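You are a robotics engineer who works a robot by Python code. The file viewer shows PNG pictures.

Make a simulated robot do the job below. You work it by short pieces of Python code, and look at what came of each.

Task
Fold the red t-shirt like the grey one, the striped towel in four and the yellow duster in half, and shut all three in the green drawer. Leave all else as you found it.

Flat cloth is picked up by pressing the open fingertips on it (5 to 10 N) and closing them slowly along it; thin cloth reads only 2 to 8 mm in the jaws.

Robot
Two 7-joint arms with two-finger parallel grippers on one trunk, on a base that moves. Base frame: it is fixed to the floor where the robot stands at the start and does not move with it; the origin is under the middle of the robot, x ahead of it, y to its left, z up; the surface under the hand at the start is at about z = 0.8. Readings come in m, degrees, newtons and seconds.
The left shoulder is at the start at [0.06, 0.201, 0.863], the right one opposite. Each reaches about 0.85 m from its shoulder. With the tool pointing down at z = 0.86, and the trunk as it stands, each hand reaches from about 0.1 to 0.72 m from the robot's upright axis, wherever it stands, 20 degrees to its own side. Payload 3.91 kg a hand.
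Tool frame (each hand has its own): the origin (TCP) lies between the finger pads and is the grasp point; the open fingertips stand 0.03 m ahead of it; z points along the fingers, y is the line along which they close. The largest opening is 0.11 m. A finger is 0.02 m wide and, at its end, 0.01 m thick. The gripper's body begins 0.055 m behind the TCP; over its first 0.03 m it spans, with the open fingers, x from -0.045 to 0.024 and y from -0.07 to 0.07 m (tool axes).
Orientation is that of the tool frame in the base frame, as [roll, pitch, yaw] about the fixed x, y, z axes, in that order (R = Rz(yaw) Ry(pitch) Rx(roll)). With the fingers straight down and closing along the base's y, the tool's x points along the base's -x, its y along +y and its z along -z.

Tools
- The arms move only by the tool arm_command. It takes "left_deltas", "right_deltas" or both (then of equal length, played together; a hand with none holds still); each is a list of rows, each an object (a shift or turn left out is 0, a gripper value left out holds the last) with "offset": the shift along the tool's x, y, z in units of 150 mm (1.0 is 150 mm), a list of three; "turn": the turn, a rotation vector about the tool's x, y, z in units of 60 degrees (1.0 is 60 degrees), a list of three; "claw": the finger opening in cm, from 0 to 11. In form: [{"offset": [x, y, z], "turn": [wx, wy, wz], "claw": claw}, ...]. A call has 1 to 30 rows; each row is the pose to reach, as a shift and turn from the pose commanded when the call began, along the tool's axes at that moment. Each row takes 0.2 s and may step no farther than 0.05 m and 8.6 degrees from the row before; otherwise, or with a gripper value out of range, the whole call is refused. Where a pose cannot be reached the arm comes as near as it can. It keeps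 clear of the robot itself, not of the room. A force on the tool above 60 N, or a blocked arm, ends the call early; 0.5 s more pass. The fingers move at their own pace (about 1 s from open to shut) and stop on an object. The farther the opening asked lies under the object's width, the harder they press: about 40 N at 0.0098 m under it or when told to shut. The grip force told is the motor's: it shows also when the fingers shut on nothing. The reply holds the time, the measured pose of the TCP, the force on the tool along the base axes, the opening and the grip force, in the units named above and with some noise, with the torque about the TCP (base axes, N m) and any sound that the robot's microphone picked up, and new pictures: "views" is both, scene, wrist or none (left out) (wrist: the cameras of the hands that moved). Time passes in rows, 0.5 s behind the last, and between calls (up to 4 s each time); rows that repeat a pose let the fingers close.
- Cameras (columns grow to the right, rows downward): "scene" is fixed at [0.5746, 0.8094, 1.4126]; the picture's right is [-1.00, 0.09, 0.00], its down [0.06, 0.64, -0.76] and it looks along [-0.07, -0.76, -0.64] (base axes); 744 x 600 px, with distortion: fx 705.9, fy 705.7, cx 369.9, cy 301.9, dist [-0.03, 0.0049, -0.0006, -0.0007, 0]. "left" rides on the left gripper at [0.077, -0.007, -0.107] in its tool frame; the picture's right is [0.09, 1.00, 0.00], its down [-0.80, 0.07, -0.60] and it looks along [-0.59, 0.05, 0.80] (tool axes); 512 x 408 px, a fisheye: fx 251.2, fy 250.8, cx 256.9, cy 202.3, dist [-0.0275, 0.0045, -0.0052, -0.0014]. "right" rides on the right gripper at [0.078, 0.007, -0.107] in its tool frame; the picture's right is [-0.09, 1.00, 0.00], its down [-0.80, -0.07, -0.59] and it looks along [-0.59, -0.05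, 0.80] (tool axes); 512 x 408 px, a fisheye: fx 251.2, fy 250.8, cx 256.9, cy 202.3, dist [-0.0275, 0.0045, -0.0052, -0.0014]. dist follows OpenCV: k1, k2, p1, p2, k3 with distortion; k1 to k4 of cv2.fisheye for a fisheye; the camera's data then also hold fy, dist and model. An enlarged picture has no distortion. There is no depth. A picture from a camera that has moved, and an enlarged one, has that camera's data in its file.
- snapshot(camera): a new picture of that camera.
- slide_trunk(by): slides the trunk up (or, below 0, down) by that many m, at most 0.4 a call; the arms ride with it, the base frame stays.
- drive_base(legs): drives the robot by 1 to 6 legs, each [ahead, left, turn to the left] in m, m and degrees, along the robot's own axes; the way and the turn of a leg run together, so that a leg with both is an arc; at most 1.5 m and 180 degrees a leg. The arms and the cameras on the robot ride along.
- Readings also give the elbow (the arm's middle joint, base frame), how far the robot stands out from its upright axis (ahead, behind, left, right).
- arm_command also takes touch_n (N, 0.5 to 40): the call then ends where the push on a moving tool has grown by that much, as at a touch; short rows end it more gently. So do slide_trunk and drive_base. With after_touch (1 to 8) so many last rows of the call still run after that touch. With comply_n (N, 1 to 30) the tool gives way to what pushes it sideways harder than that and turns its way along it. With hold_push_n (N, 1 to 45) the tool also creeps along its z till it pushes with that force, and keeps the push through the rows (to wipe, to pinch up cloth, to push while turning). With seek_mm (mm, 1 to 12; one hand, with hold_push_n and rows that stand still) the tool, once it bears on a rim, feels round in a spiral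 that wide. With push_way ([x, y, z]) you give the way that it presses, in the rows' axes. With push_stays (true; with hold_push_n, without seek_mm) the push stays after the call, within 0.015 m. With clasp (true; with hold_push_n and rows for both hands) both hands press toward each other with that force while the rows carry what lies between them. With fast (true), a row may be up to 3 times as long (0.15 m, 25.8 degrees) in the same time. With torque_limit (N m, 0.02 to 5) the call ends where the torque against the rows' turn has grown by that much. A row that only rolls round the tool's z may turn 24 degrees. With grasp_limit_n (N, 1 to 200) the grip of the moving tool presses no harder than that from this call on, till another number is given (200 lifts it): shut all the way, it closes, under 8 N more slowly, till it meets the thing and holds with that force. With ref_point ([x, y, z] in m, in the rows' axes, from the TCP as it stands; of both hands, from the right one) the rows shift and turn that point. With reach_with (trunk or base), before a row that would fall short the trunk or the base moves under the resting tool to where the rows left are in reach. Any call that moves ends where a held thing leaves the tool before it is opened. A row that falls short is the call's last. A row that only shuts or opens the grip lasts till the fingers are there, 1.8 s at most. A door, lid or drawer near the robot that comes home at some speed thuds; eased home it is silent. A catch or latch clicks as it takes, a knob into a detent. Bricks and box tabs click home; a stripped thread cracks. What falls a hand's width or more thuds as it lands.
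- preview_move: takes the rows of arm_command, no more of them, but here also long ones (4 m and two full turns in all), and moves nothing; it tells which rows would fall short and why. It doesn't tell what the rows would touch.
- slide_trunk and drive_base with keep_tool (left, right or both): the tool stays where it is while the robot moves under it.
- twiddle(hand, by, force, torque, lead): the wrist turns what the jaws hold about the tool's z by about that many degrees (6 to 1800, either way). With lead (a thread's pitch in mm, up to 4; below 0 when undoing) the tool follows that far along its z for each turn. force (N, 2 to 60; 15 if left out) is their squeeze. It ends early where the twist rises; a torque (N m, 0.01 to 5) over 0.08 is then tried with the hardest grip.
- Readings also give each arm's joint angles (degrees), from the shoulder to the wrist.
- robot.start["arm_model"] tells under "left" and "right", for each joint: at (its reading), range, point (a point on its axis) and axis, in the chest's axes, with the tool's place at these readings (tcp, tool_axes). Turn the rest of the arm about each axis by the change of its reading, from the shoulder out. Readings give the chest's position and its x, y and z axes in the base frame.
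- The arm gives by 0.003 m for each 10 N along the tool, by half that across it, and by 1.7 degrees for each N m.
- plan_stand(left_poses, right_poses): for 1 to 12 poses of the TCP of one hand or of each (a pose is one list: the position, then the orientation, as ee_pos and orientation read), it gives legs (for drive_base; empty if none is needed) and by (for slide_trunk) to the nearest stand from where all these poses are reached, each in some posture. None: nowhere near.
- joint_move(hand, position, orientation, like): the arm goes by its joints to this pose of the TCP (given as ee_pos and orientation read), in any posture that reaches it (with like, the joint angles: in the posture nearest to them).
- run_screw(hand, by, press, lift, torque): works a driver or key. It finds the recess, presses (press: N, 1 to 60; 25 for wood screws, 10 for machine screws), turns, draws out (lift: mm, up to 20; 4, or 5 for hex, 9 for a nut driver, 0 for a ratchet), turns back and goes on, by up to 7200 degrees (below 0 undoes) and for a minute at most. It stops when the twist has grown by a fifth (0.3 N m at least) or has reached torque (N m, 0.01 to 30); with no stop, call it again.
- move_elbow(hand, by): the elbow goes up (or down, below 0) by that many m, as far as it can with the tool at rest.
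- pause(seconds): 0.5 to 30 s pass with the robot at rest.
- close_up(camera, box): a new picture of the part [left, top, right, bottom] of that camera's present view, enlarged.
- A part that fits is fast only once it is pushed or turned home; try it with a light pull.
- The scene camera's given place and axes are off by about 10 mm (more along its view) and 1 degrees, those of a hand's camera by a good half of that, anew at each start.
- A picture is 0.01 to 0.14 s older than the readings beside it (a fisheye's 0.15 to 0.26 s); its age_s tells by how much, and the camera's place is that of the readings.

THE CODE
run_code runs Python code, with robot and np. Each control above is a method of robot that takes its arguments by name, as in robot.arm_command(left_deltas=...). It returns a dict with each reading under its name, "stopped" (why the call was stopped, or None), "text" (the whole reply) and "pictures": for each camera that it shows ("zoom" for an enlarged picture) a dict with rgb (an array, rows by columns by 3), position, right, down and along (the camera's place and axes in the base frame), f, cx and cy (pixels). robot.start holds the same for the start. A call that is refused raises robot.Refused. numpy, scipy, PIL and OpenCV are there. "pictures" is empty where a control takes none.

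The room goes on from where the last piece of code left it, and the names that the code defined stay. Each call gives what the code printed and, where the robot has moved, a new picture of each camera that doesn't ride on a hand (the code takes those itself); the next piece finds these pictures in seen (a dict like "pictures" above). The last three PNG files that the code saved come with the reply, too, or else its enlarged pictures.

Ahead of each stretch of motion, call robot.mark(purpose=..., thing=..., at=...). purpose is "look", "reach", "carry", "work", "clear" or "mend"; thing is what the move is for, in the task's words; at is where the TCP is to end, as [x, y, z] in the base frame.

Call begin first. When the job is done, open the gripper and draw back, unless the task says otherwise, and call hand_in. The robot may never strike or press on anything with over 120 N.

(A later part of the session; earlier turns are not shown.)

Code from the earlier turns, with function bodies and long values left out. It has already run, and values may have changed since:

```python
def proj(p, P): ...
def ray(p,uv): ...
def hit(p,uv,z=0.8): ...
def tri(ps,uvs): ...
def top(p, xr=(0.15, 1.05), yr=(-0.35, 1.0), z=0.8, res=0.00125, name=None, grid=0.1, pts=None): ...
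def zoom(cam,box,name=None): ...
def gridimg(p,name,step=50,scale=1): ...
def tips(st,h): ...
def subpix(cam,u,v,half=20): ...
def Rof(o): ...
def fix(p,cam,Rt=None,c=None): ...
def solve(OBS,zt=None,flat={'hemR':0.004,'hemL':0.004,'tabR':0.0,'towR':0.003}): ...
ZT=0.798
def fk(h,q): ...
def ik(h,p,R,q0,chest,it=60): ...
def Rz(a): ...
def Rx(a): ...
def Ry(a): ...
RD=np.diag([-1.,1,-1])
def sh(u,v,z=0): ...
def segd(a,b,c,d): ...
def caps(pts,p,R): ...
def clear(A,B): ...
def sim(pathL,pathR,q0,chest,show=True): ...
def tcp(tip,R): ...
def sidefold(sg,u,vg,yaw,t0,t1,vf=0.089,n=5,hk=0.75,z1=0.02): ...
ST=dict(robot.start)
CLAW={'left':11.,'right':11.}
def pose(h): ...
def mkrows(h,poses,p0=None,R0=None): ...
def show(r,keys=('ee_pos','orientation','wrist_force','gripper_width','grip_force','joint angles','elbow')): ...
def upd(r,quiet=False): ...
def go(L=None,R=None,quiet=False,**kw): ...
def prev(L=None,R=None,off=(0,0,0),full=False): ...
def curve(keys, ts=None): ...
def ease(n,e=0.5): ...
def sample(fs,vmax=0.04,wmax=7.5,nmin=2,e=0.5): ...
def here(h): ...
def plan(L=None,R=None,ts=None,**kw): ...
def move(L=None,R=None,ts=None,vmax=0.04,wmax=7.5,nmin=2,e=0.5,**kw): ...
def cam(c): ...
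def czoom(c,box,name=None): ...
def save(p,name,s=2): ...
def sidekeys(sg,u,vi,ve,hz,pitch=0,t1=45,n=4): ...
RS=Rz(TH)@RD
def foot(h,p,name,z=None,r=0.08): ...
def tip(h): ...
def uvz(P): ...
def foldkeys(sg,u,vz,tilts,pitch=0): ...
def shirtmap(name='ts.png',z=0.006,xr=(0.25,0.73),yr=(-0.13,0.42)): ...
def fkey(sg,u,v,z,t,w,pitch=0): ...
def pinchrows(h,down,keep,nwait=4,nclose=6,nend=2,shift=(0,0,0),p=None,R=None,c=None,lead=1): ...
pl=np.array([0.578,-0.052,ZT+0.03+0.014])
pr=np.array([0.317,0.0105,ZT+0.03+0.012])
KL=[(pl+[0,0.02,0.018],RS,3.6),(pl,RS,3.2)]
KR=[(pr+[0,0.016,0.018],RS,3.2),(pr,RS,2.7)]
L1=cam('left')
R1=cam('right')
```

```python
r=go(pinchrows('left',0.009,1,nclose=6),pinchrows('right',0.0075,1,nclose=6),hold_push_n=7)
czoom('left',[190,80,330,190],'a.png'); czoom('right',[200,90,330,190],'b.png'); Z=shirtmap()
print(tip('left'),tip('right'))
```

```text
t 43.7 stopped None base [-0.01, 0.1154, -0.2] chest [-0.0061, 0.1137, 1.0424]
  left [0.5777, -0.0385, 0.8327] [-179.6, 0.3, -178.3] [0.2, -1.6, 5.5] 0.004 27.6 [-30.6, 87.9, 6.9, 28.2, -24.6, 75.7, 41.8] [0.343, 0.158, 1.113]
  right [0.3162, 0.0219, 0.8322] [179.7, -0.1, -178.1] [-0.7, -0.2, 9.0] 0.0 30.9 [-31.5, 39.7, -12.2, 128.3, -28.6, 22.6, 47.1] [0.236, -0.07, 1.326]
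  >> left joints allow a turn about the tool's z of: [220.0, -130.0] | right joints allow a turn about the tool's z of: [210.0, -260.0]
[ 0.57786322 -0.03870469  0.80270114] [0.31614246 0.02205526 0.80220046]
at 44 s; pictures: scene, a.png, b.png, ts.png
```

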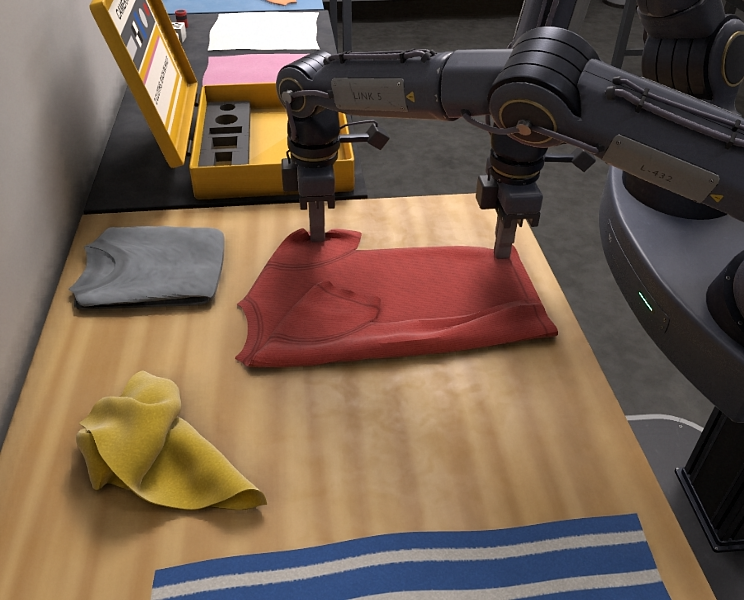

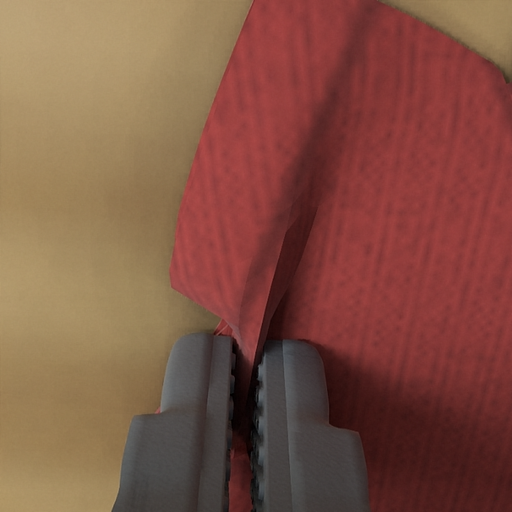

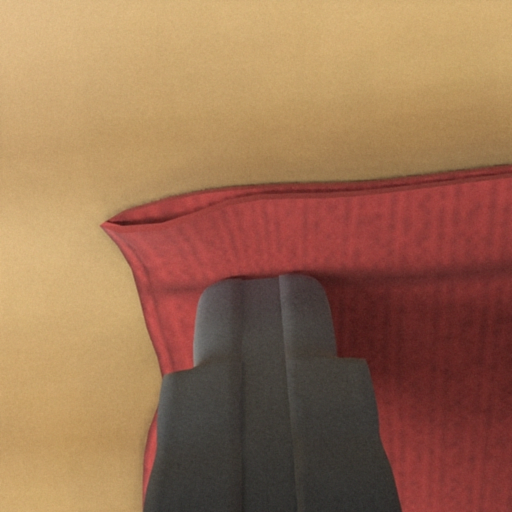

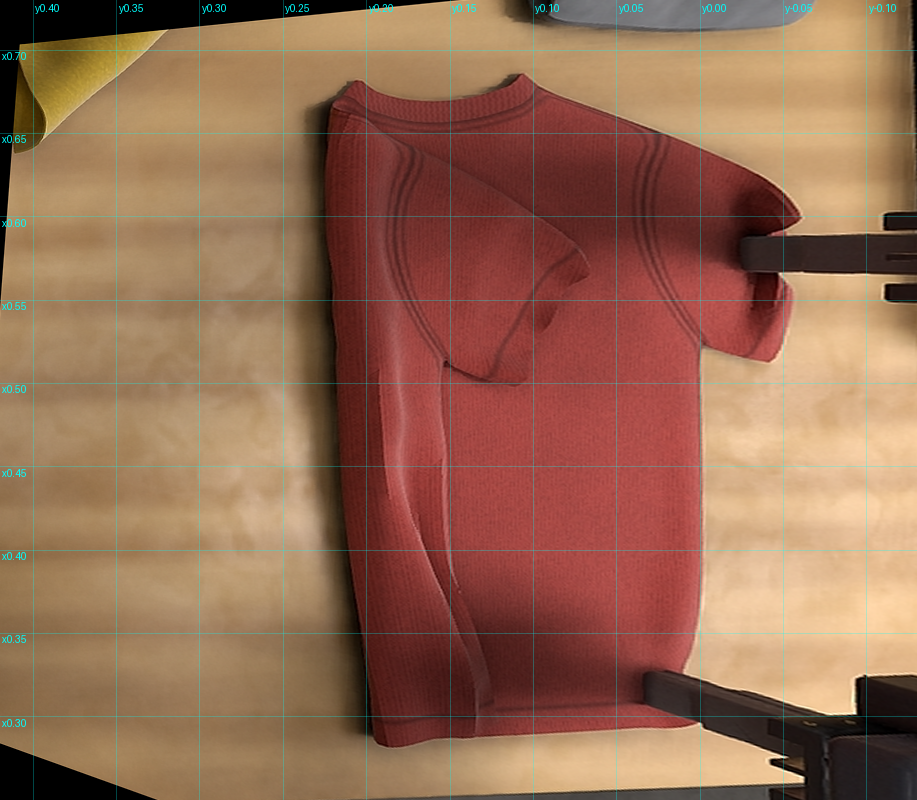

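```python
robot.mark(purpose='mend',thing='red t-shirt',at=[0.317,0.02,0.832])
p,R=pose('right')
go(R=[(p+[0,0,0.006],RS,0),(p+[0,0,0.012],RS,1.2),(p+[0,-0.001,0.013],RS,2.4),(p+[0,-0.002,0.011],RS,3.7),(p+[0,-0.002,0.010],RS,3.7)])
R1=cam('right'); foot('right',R1,'b.png')
```

```text
t 45.1 stopped None base [-0.01, 0.1154, -0.2] chest [-0.0058, 0.1136, 1.0424]
  left [0.5778, -0.0385, 0.8326] [-179.6, 0.3, -178.3] [-0.4, -1.3, 6.2] 0.004 28.3 [-30.6, 87.9, 6.9, 28.3, -24.6, 75.7, 41.8] [0.343, 0.158, 1.113]
  right [0.3157, 0.02, 0.8403] [180.0, -0.3, -178.1] [0.1, -0.3, -0.2] 0.0374 0.1 [-31.5, 38.0, -11.8, 128.4, -28.2, 24.5, 46.6] [0.229, -0.076, 1.33]
  >> right joints allow a turn about the tool's z of: [210.0, -260.0]
at 45 s; pictures: scene, b.png
```

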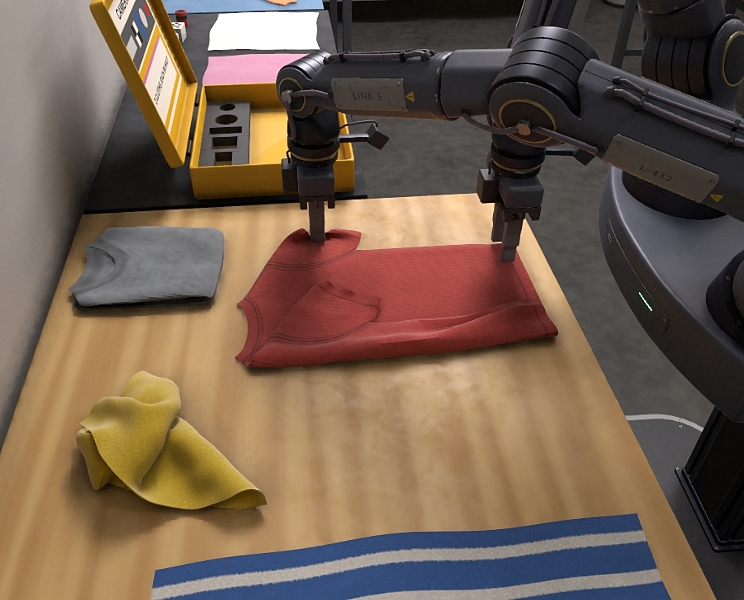

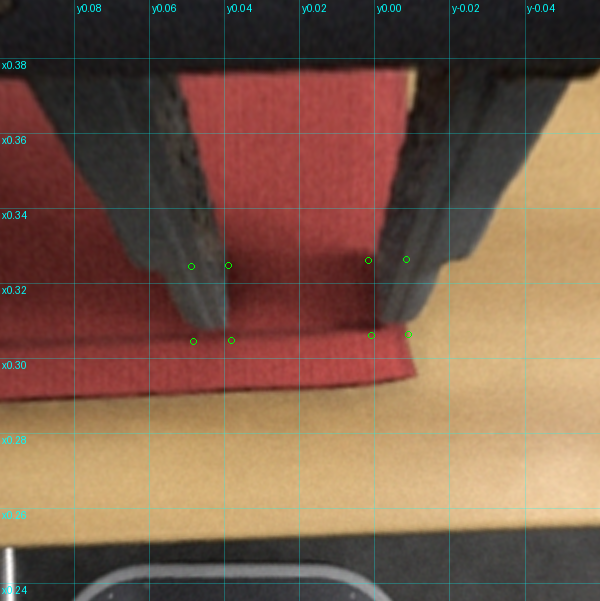

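```python
r=go(R=pinchrows('right',0.0075,1,nwait=5,nclose=8,nend=3,lead=0,shift=(0,0.001,0)),hold_push_n=7)
czoom('right',[200,90,330,190],'b.png'); print(tip('left'),tip('right'))
```

```text
t 48.9 stopped None base [-0.01, 0.1154, -0.2] chest [-0.0061, 0.1136, 1.0424]
  left [0.5776, -0.0384, 0.8326] [-179.7, 0.3, -178.3] [-0.3, -1.1, 6.0] 0.004 28.2 [-30.6, 87.9, 6.9, 28.3, -24.6, 75.7, 41.8] [0.343, 0.158, 1.113]
  right [0.3158, 0.0368, 0.8322] [180.0, -0.2, -178.2] [-0.1, -2.3, 7.0] 0.0032 40.0 [-33.9, 41.1, -11.7, 127.1, -27.4, 23.5, 48.9] [0.236, -0.058, 1.324]
  >> right joints allow a turn about the tool's z of: [210.0, -260.0]
[ 0.57776167 -0.03855235  0.80260082] [0.31569533 0.03679671 0.80220018]
at 49 s; pictures: scene, b.png
```

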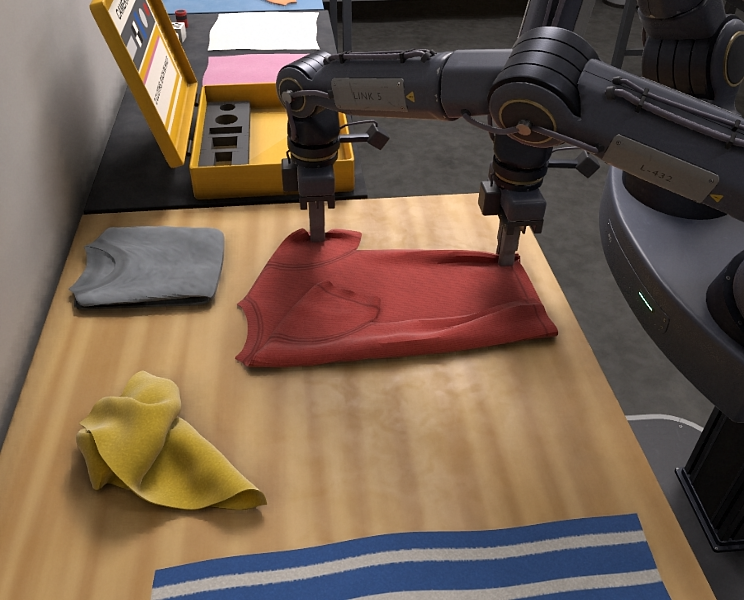

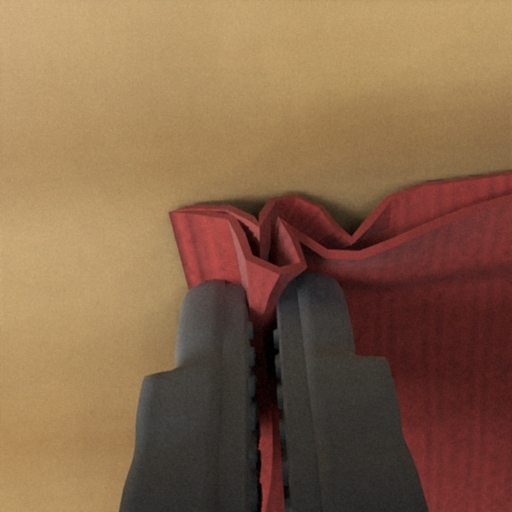

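```python
O=np.array([0.288,0.1425,0]); TH=2.2; RS=Rz(TH)@RD
print(uvz(tip('left')),uvz(tip('right')))
uL=uvz(tip('left'))[0]; uR=uvz(tip('right'))[0]
KL=foldkeys(-1,uL,[(0.170,0.045),(0.11,0.072),(0.055,0.06),(0.021,0.032)],[8,22,36,45],pitch=0)
KR=foldkeys(-1,uR,[(0.106,0.016),(0.098,0.024),(0.088,0.025),(0.082,0.022)],[8,22,36,45])
A,B=plan(KL,KR,vmax=0.022,wmax=5); print(len(A),prev(A,B))
robot.mark(purpose='work',thing='red t-shirt',at=KL[-1][0].tolist())
move(KL,KR,vmax=0.022,wmax=5)
L1=cam('left');R1=cam('right'); save(L1,'l.png'); save(R1,'r.png'); Z=shirtmap()
```

```text
[ 0.28259789 -0.19204221  0.00460082] [ 0.0236172  -0.10668854  0.00420018]
19 every row is in reach
t 53.9 stopped None base [-0.01, 0.1154, -0.2] chest [-0.0056, 0.1153, 1.0424]
  left [0.5692, 0.1532, 0.8494] [-135.2, -0.3, -177.7] [-0.2, -0.4, 0.3] 0.0038 26.8 [18.3, 64.1, 32.3, 76.0, -5.9, 43.7, 3.4] [0.341, 0.456, 1.148]
  right [0.3135, 0.0827, 0.8394] [-134.9, -0.1, -177.6] [0.0, -0.1, 0.4] 0.0029 40.0 [-61.8, 67.1, -17.7, 102.5, -26.6, 66.2, 67.4] [0.199, 0.125, 1.26]
  >> left joints allow a turn about the tool's z of: [210.0, -200.0] | right joints allow a turn about the tool's z of: [140.0, -270.0]
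at 54 s; pictures: scene, l.png, r.png, ts.png
```

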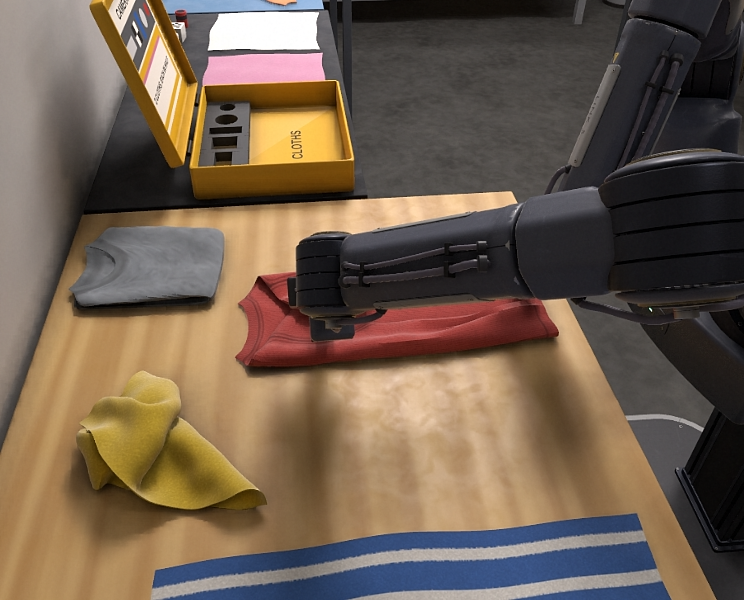

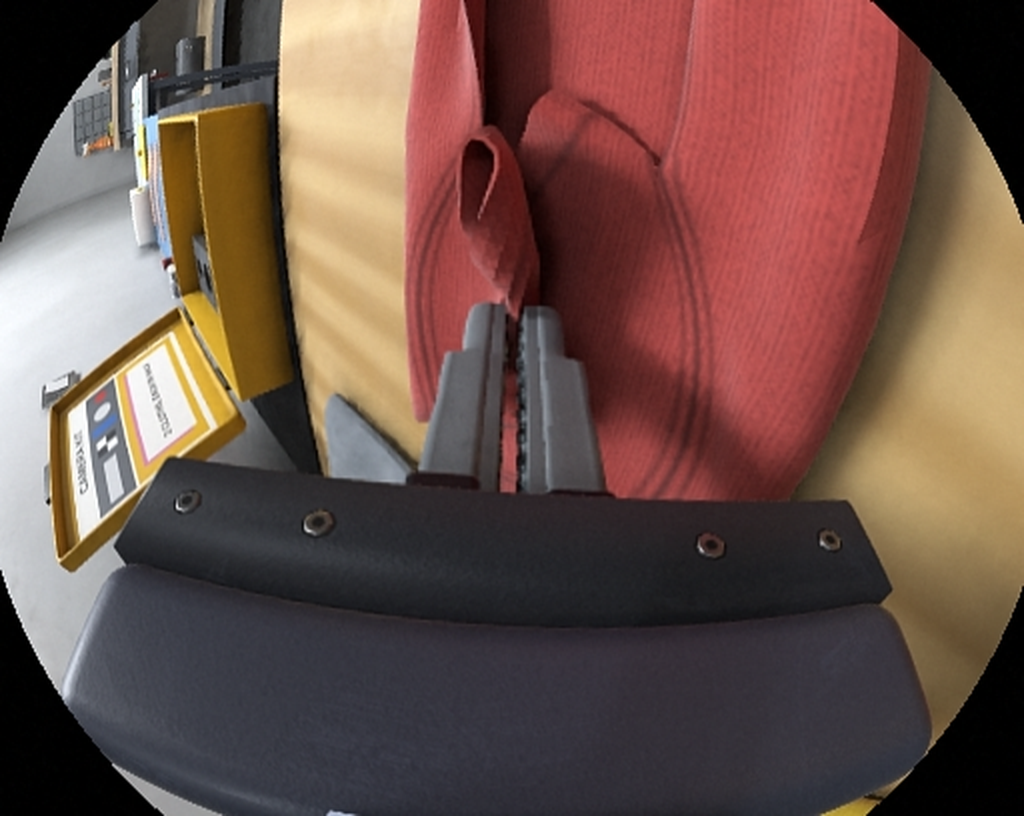

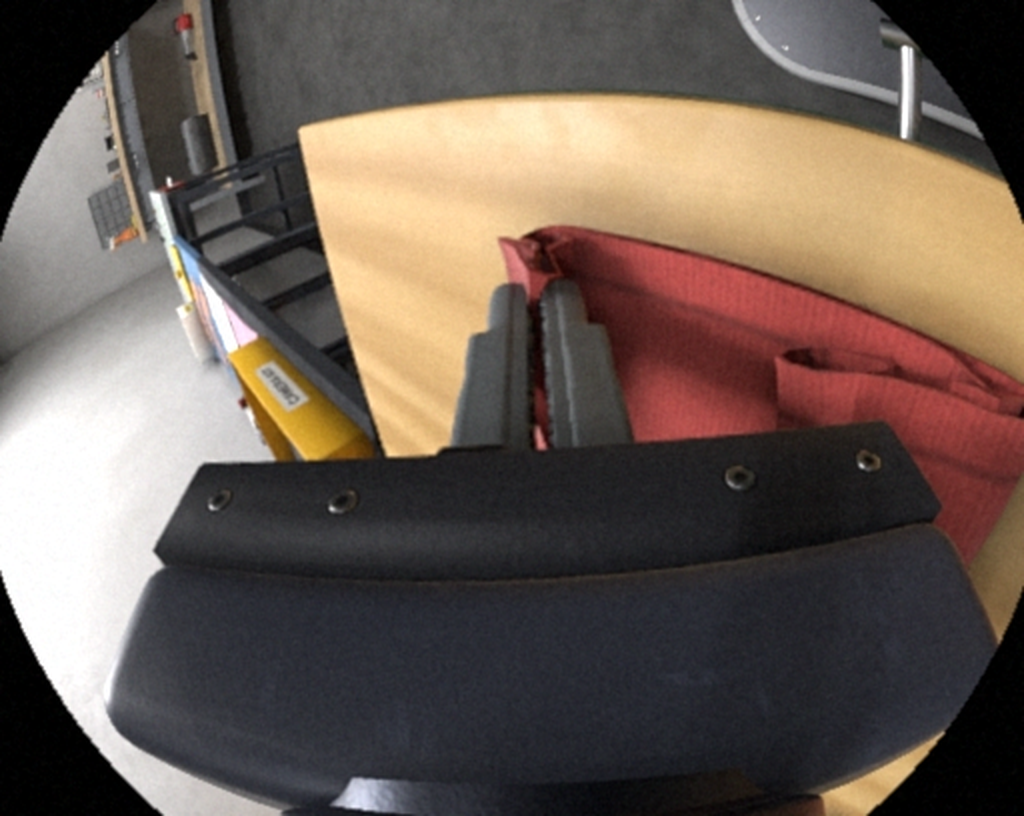

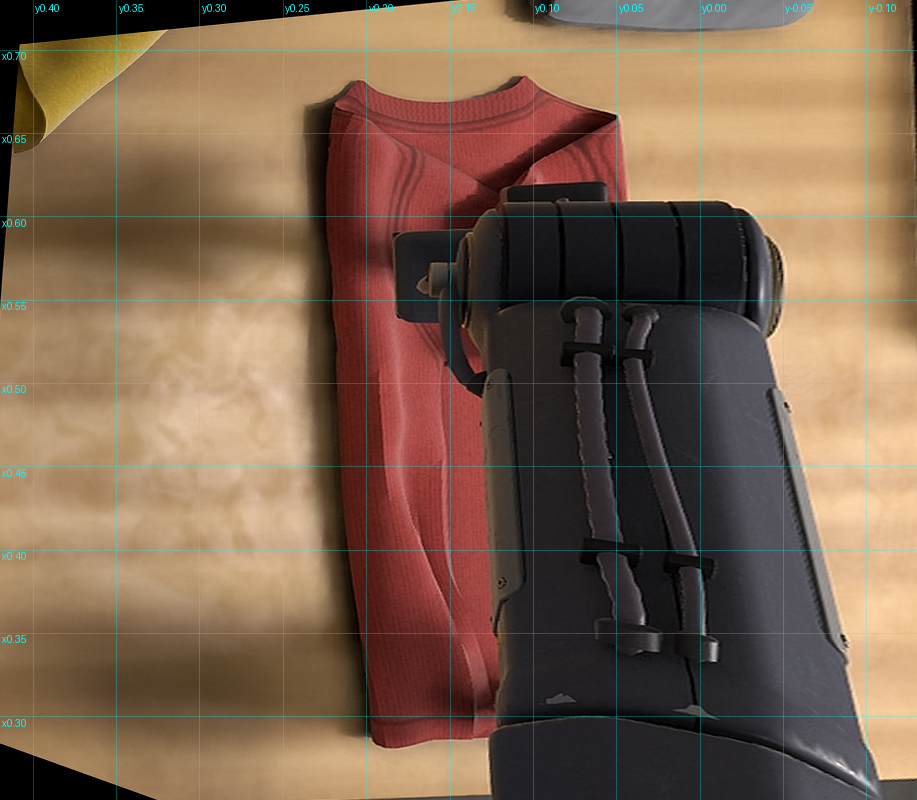

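```python
b=czoom('right',[220,80,320,160],'c.png')
pL,RL=pose('left'); pR,RR=pose('right')
robot.mark(purpose='work',thing='red t-shirt',at=(pL+[0,-0.01,0.01]).tolist())
A=[(pL+[0,0.001,-0.002],RL,0)];B=[(pR+[0,0.003,0],RR,0)]
for i in range(1,5):
    w=0.035*i/4
    A.append((A[0][0]-RL[:,1]*w/2,RL,w*100+0.3)); B.append((B[0][0]-RR[:,1]*w/2+[0,0.001*i,0],RR,w*100+0.3))
go(A,B)
b=czoom('right',[190,70,340,190],'b.png'); l=czoom('left',[160,30,360,210],'a.png');
for h in('left','right'): print(h,np.round([uvz(t) for t in tips(ST,h)],3).tolist())
```

```text
t 55.4 stopped None base [-0.01, 0.1154, -0.2] chest [-0.0057, 0.1153, 1.0424]
  left [0.5698, 0.1426, 0.8595] [-135.1, -0.5, -177.7] [-0.6, -0.1, 0.1] 0.0378 0.0 [16.7, 63.5, 32.3, 75.8, -5.5, 43.9, 4.9] [0.342, 0.449, 1.154]
  right [0.3139, 0.0777, 0.8521] [-134.7, 0.0, -177.6] [0.2, -0.6, 0.3] 0.038 0.0 [-62.0, 64.9, -18.2, 103.6, -26.9, 67.2, 66.7] [0.196, 0.118, 1.2701]
  >> left joints allow a turn about the tool's z of: [210.0, -200.0] | right joints allow a turn about the tool's z of: [150.0, -270.0]
left [[0.292, -0.045, 0.054], [0.272, -0.045, 0.054], [0.292, -0.052, 0.061], [0.272, -0.052, 0.061], [0.291, -0.018, 0.027], [0.271, -0.019, 0.027], [0.291, -0.011, 0.02], [0.271, -0.011, 0.02]]
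right [[0.034, -0.1, 0.047], [0.014, -0.1, 0.047], [0.034, -0.107, 0.054], [0.014, -0.108, 0.054], [0.033, -0.074, 0.019], [0.013, -0.074, 0.019], [0.033, -0.067, 0.012], [0.013, -0.067, 0.012]]
at 56 s; pictures: scene, c.png, b.png, a.png
```

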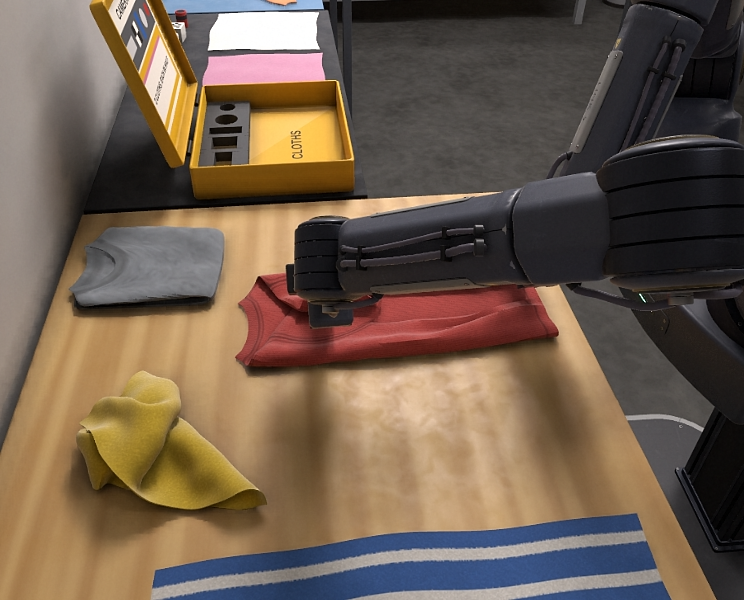

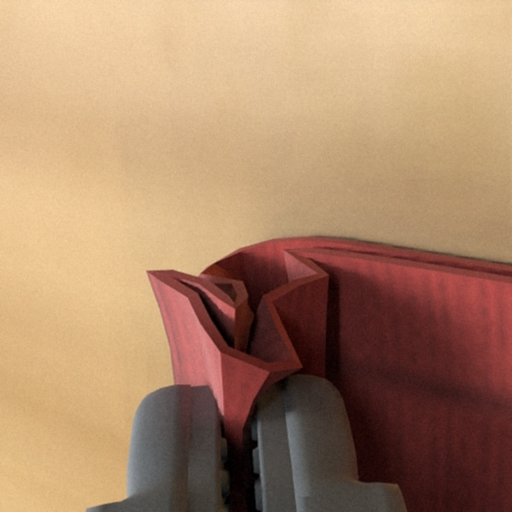

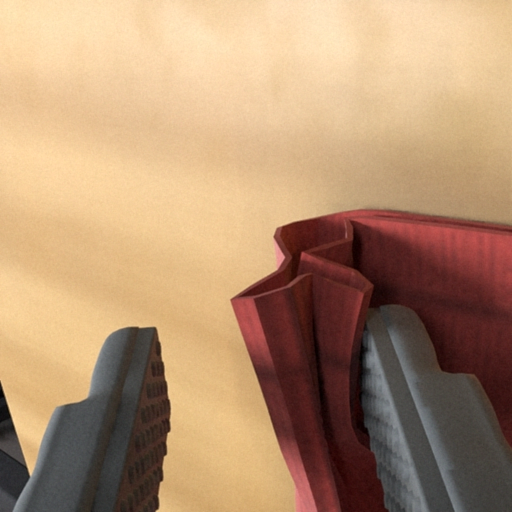

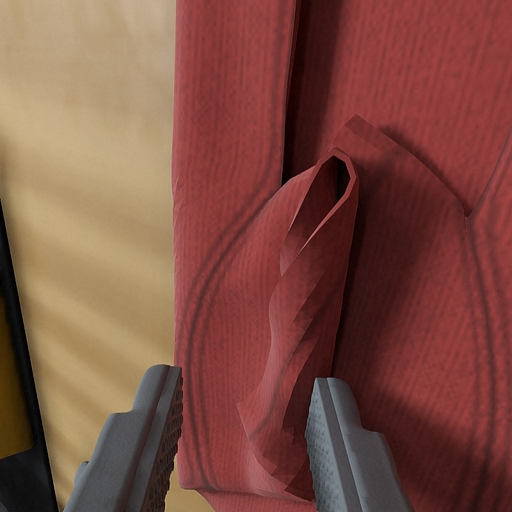

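```python
KL=[fkey(-1,0.284,0.055,0.045,16,0.048),fkey(-1,0.284,0.052,0.022,-8,0.055),fkey(-1,0.284,0.005,0.020,-10,0.055),fkey(-1,0.284,-0.04,0.0195,-8,0.055),fkey(-1,0.30,-0.06,0.06,-2,0.05)]
KR=[fkey(-1,0.028,0.110,0.038,20,0.052),fkey(-1,0.030,0.106,0.022,-2,0.056),fkey(-1,0.030,0.080,0.020,-8,0.056),fkey(-1,0.030,0.055,0.020,-8,0.056),fkey(-1,0.045,0.05,0.07,-2,0.05)]
ts=[0,0.26,0.48,0.65,0.82,1]
A,B=plan(KL,KR,ts,vmax=0.022,wmax=7,e=0.1); print(len(A),prev(A[:30],B[:30]))
robot.mark(purpose='work',thing='red t-shirt',at=KL[-1][0].tolist())
move(KL,KR,ts,vmax=0.022,wmax=7,e=0.1)
Z=shirtmap(); L1=cam('left');R1=cam('right'); save(L1,'l.png'); save(R1,'r.png')
```

```text
17 every row is in reach
t 59.4 stopped None base [-0.01, 0.1154, -0.2] chest [-0.0056, 0.1147, 1.0425]
  left [0.5843, 0.2369, 0.8897] [177.7, 0.3, -177.8] [-0.3, -0.3, 0.2] 0.0517 0.1 [-9.5, 55.4, 2.4, 68.1, -27.0, 63.4, 26.8] [0.326, 0.338, 1.239]
  right [0.3338, 0.1178, 0.899] [177.8, 0.1, -177.6] [0.0, 0.2, -0.5] 0.05 0.0 [-40.5, 37.4, -5.1, 115.6, -18.1, 39.1, 49.0] [0.208, -0.054, 1.341]
  >> left joints allow a turn about the tool's z of: [210.0, -180.0] | right joints allow a turn about the tool's z of: [190.0, -260.0]
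at 59 s; pictures: scene, ts.png, l.png, r.png
```

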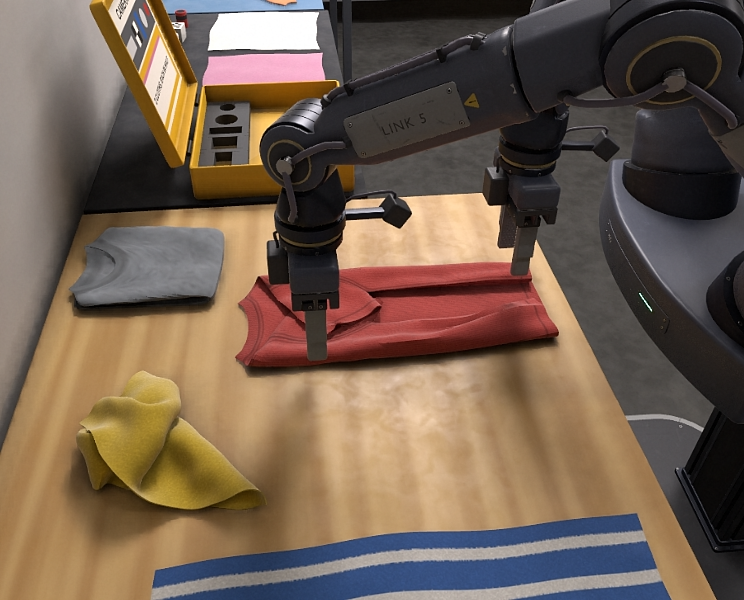

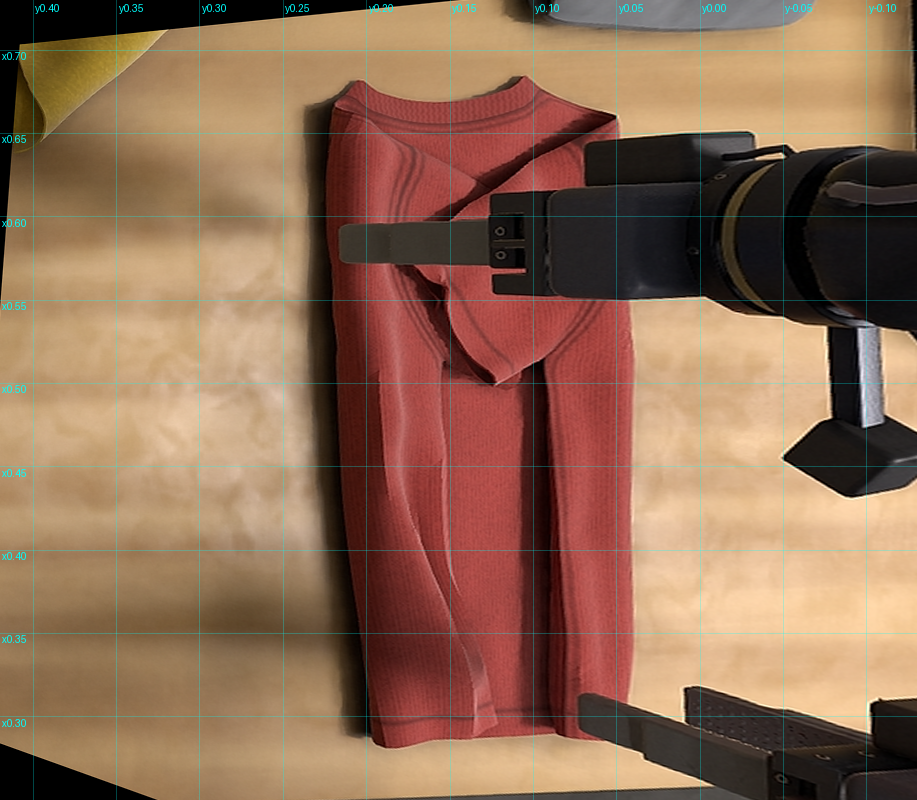

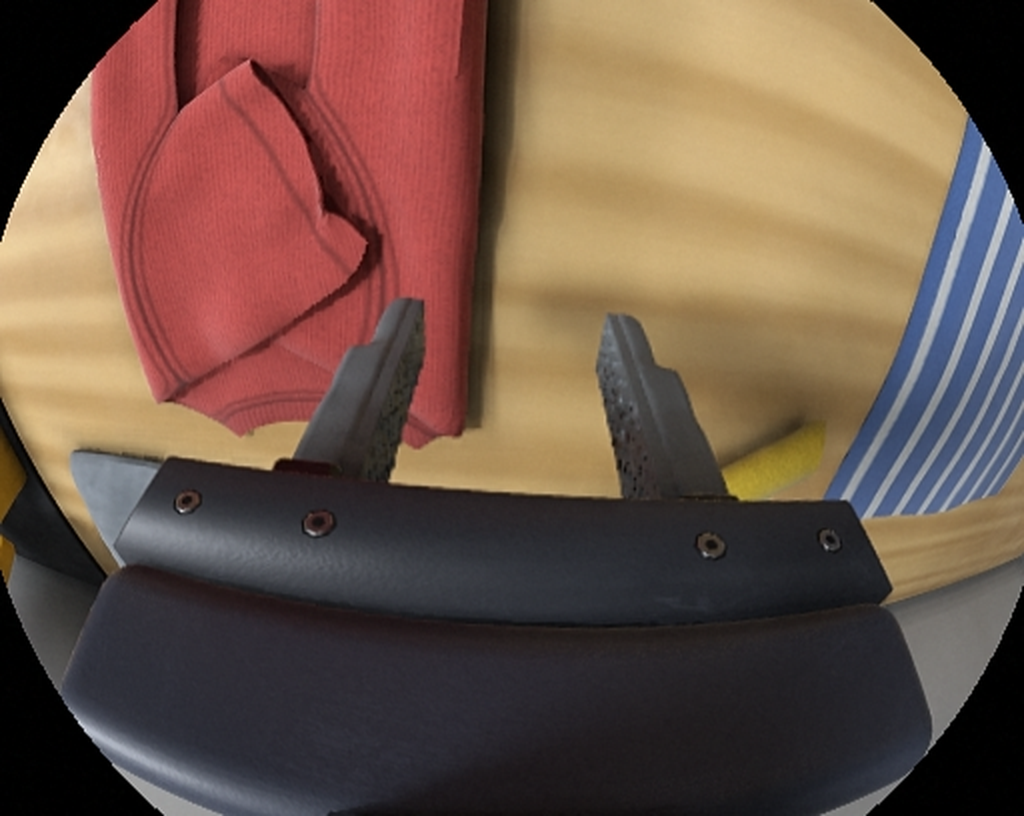

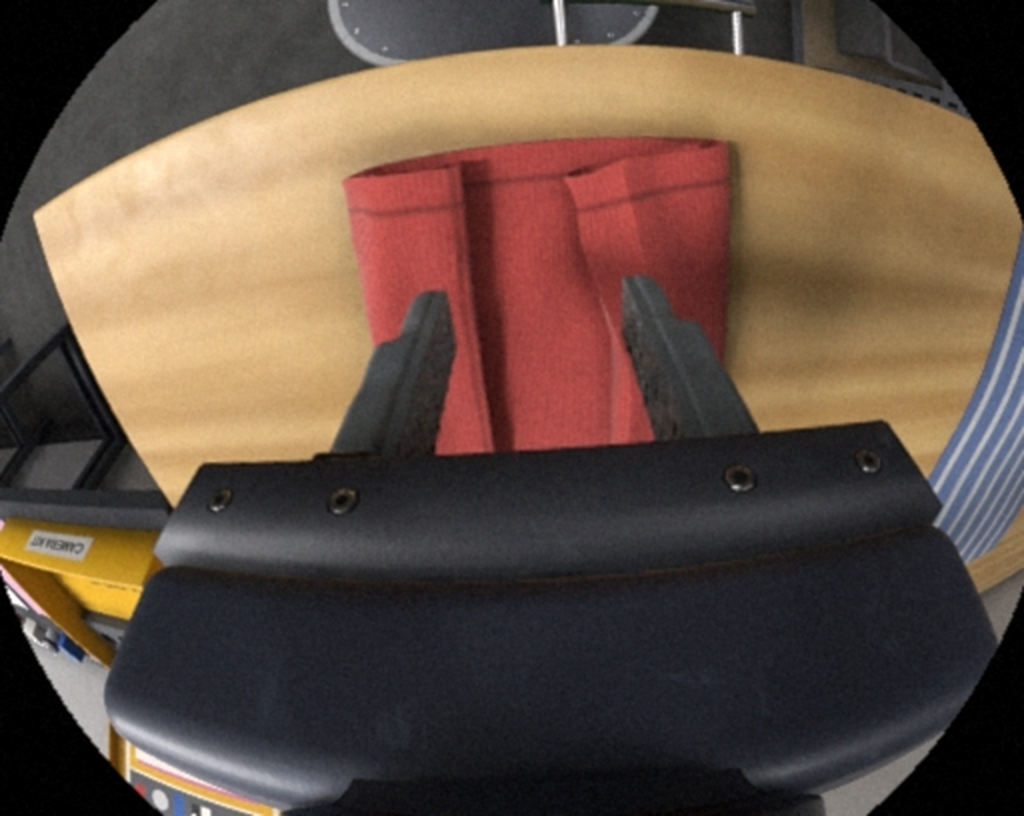

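```python
top(L1,xr=(0.55,0.72),yr=(0.02,0.27),z=ZT+0.011,res=0.0003,grid=0.02,name='a.png')
S=cam('scene')
for uvs in([(260,275),(81,201)],[(245,367),(231,217)]):
    X,e=tri([S,L1],uvs); print(X,np.round(uvz(X),3),e)
def ckey(sg,u,v,z,splay,yaw,c,pitch=0):
    # sg=+1 left hand; v is the fingertips' middle; body leans outward by splay
    R=Rz(TH)@Ry(-pitch)@Rx(-sg*splay)@Rz(-sg*yaw)@RD
    return (tcp(sh(u,v,z),R),R,c)
def crosskeys(sg,v):
    return [ckey(sg,u,v,z,sp,yw,0) for u,z,sp,yw in((0.325,0.055,24,28),(0.255,0.11,34,64),(0.17,0.12,38,100),(0.09,0.088,38,140),(0.03,0.034,38,176))]
KL=[ckey(1,0.348,0.05,0.012,16,0,4.2)]+crosskeys(1,0.04); KR=[ckey(-1,0.348,-0.08,0.012,16,0,4.2)]+crosskeys(-1,-0.07)
print(prev(KL,KR))
sim([k[:2] for k in KL],[k[:2] for k in KR],{h:ST[h+'_joint angles'] for h in('left','right')},np.array(ST['chest position']));
```

```text
[0.6556 0.0701 0.8207] [ 0.365 -0.086  0.023] [0.0004, 0.0004]
[0.669  0.2251 0.8075] [0.384 0.068 0.009] [0.0004, 0.0004]
every row is in reach
L [  1  67  12  54 -17  60  14] 0.0 [0.36 0.37 1.17] R [ -7  71   5  47 -10  63  11] 0.0 [ 0.37 -0.09  1.16] clr 0.032 (3, 3)
L [  8  60  22  63 -18  59 -13] 0.0 [0.34 0.41 1.19] R [ -1  64  15  57 -11  61 -16] 0.0 [ 0.36 -0.13  1.18] clr 0.055 (3, 3)
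L [ 22  50  38  83 -18  53 -47] 0.0 [0.29 0.48 1.22] R [ 12  51  30  79 -12  54 -51] 0.0 [ 0.31 -0.21  1.22] clr 0.114 (5, 5)
L [ 37  44  52 104 -22  45 -77] 0.0 [0.24 0.53 1.22] R [ 25  44  44 100 -16  44 -82] 0.0 [ 0.27 -0.26  1.24] clr 0.117 (5, 5)
L [  47   45   60  121  -36   35 -105] 0.0 [0.21 0.56 1.21] R [  36   44   52  118  -29   34 -111] 0.0 [ 0.24 -0.3   1.22] clr 0.117 (5, 5)
L [  51   50   55  133  -58   25 -126] 0.0 [0.22 0.58 1.18] R [  39   49   49  130  -49   22 -132] 0.0 [ 0.25 -0.32  1.2 ] clr 0.101 (3, 3)
at 59 s; pictures: scene, a.png
```

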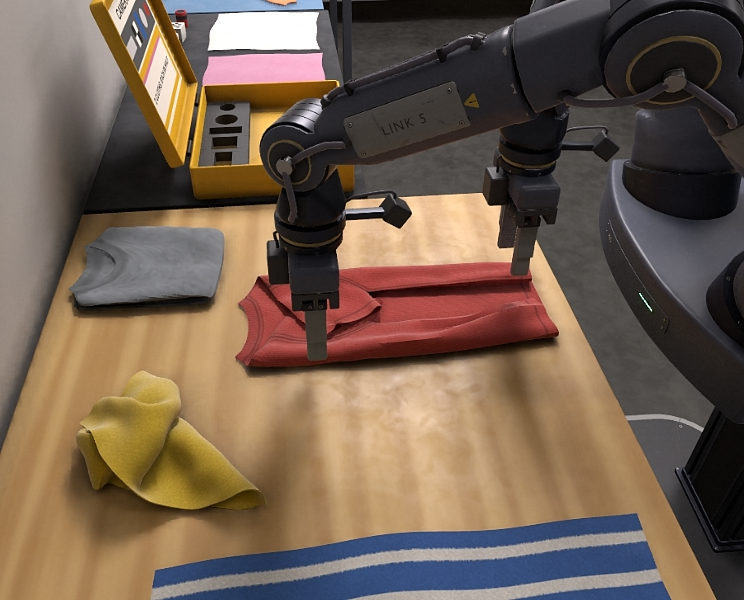

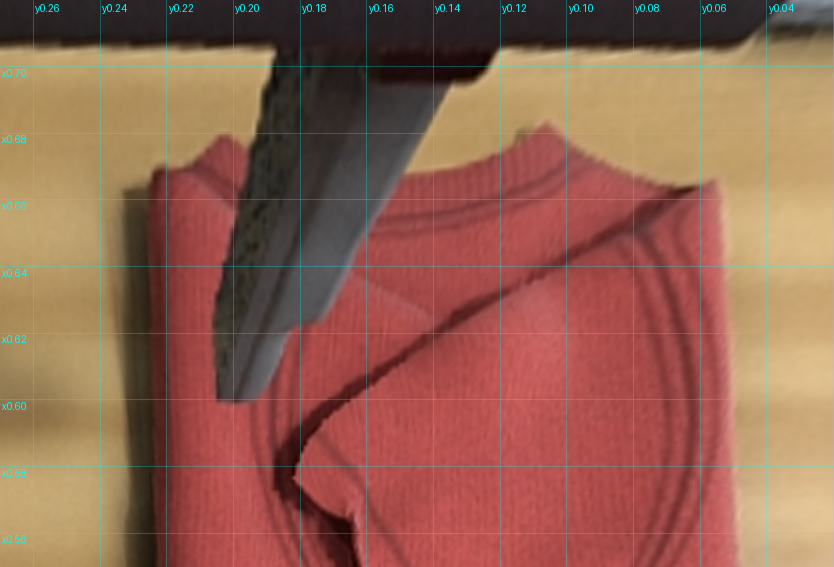

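```python
def gkey(sg,x,yin,zin,splay,w,c=None):
    # yin, zin: the inner fingertip's inner edge
    R=Rz(TH)@Rx(-sg*splay)@RD
    F=np.array([x,yin,ZT+zin]); return (F+sg*R[:,1]*w/2-0.03*R[:,2],R,w*100 if c is None else c)
KL=[gkey(1,0.625,0.204,0.055,10,0.046),gkey(1,0.637,0.197,0.034,15,0.044)]
KR=[gkey(-1,0.57,0.085,0.07,12,0.046),gkey(-1,0.631,0.091,0.036,15,0.044)]
A,B=plan(KL,KR,[0,0.75,1]); print(len(A),prev(A,B))
robot.mark(purpose='reach',thing='red t-shirt',at=KL[-1][0].tolist())
move(KL,KR,[0,0.75,1])
L1=cam('left');R1=cam('right'); foot('left',L1,'a.png',z=ZT+0.009);foot('right',R1,'b.png',z=ZT+0.012); save(R1,'r.png')
```

```text
10 every row is in reach
t 62.6 stopped None base [-0.01, 0.1154, -0.2] chest [-0.0046, 0.1145, 1.0425]
  left [0.6361, 0.2258, 0.8554] [-165.0, 0.1, -177.8] [-0.3, -0.1, 0.4] 0.0458 0.2 [1.0, 64.7, 11.2, 53.9, -17.3, 62.4, 14.0] [0.358, 0.37, 1.177]
  right [0.6322, 0.0614, 0.8573] [165.1, -0.2, -177.7] [0.0, 0.0, -0.1] 0.0441 0.0 [-8.0, 67.6, 3.1, 50.7, -8.8, 63.4, 11.1] [0.362, -0.09, 1.179]
  >> left joints allow a turn about the tool's z of: [200.0, -180.0] | right joints allow a turn about the tool's z of: [180.0, -200.0]
at 63 s; pictures: scene, a.png, b.png, r.png
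```

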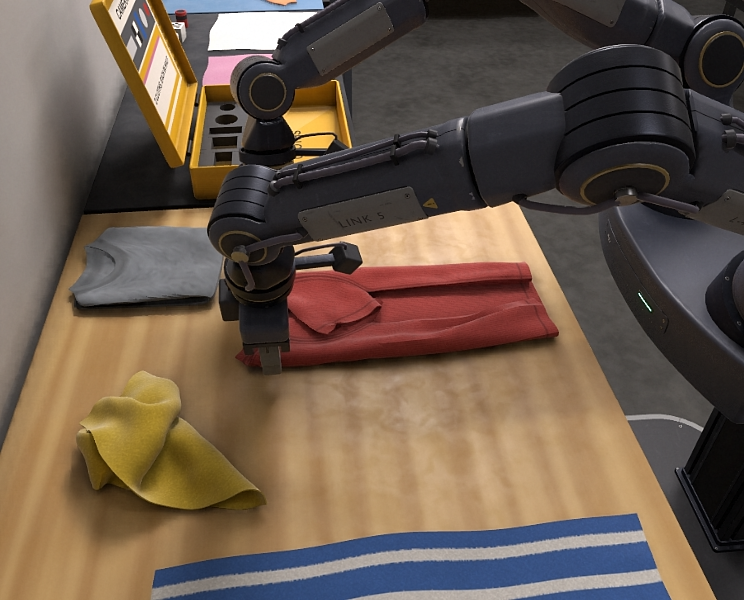

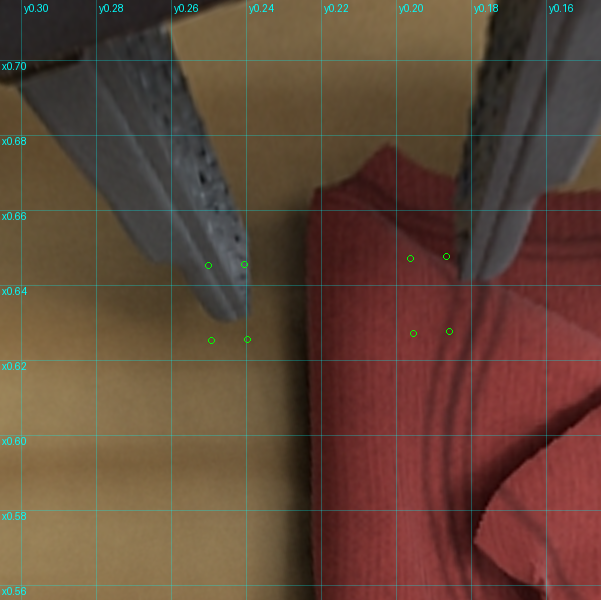

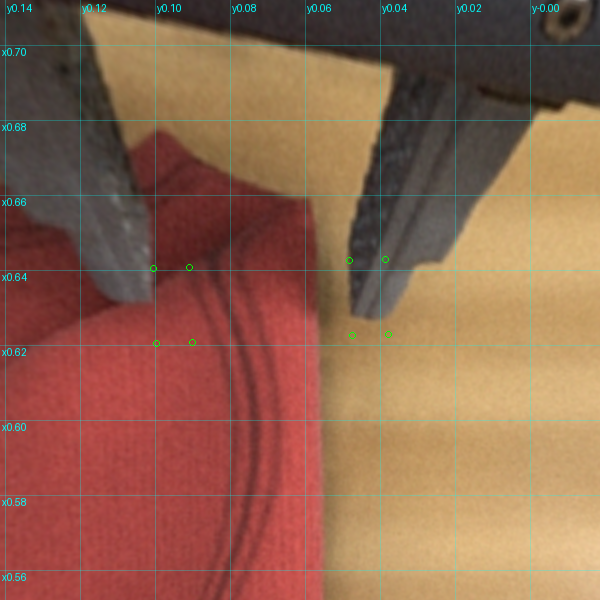

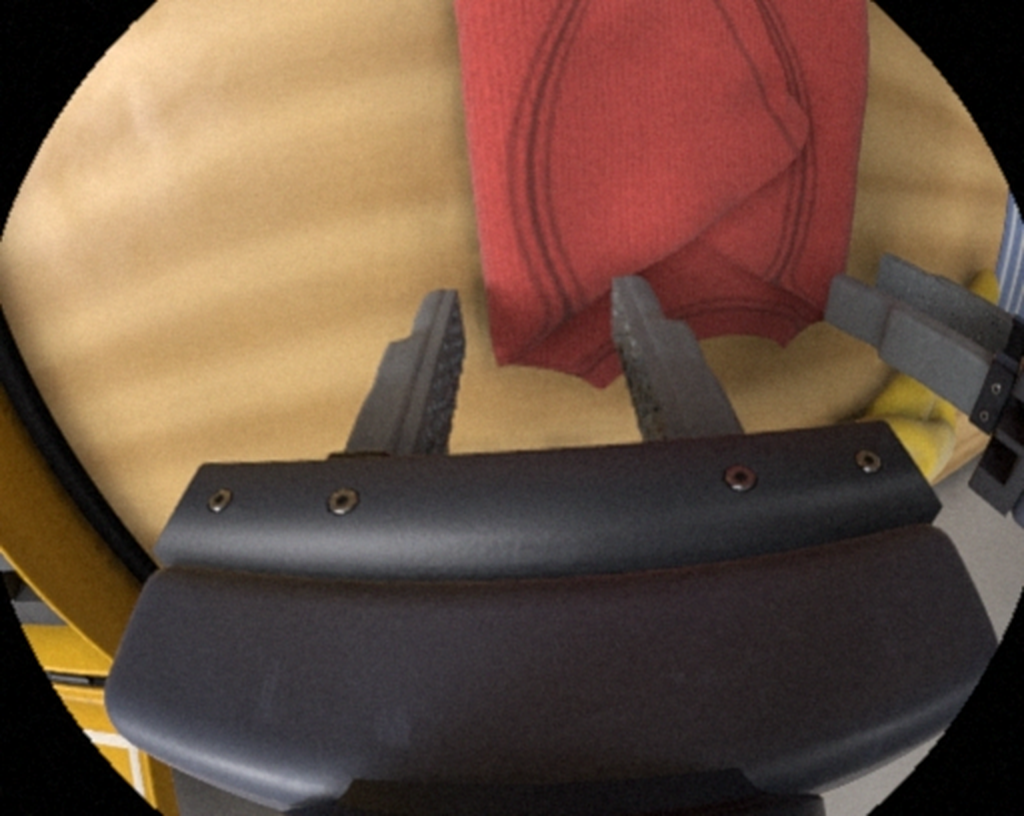

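```python
def edgegrasp(sg,x,yin,zin,w0,n=9,tmax=20,key=gkey):
    sp=lambda w:min(tmax,np.degrees(np.arcsin(min(1,(zin-0.0012)/(w+0.008)))))
    out=[key(sg,x,yin,zin+0.017,sp(w0)+3,w0),key(sg,x,yin,zin+0.007,sp(w0),w0),key(sg,x,yin,zin+0.001,sp(w0),w0),key(sg,x,yin,zin,sp(w0),w0)]
    for i in range(1,n+1):
        w=w0*(1-i/n); wa=max(w,0.008); out.append(key(sg,x,yin,zin,sp(wa),wa,w*100))
    return out+[out[-1]]*2
A=edgegrasp(1,0.636,0.194,0.008,0.043); B=edgegrasp(-1,0.630,0.088,0.008,0.043)
print(prev(A,B))
robot.mark(purpose='reach',thing='red t-shirt',at=A[-1][0].tolist())
go(A,B)
czoom('left',[180,90,340,210],'a.png'); czoom('right',[190,80,350,200],'b.png'); czoom('scene',[200,290,340,400],'c.png');
```

```text
every row is in reach
t 70.9 stopped None base [-0.01, 0.1154, -0.2] chest [-0.0048, 0.1145, 1.0425]
  left [0.6354, 0.2092, 0.8331] [-160.2, -0.1, -177.6] [-0.3, -0.1, 0.7] 0.0061 3.8 [2.8, 67.4, 13.5, 54.0, -14.9, 59.1, 12.3] [0.364, 0.375, 1.159]
  right [0.6304, 0.0745, 0.8334] [159.9, 0.1, -177.9] [0.1, 0.6, 2.0] 0.0042 40.1 [-5.4, 69.8, 5.9, 51.8, -6.3, 59.2, 8.8] [0.368, -0.099, 1.163]
  >> left joints allow a turn about the tool's z of: [200.0, -180.0] | right joints allow a turn about the tool's z of: [180.0, -200.0]
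at 71 s; pictures: scene, a.png, b.png, c.png
```

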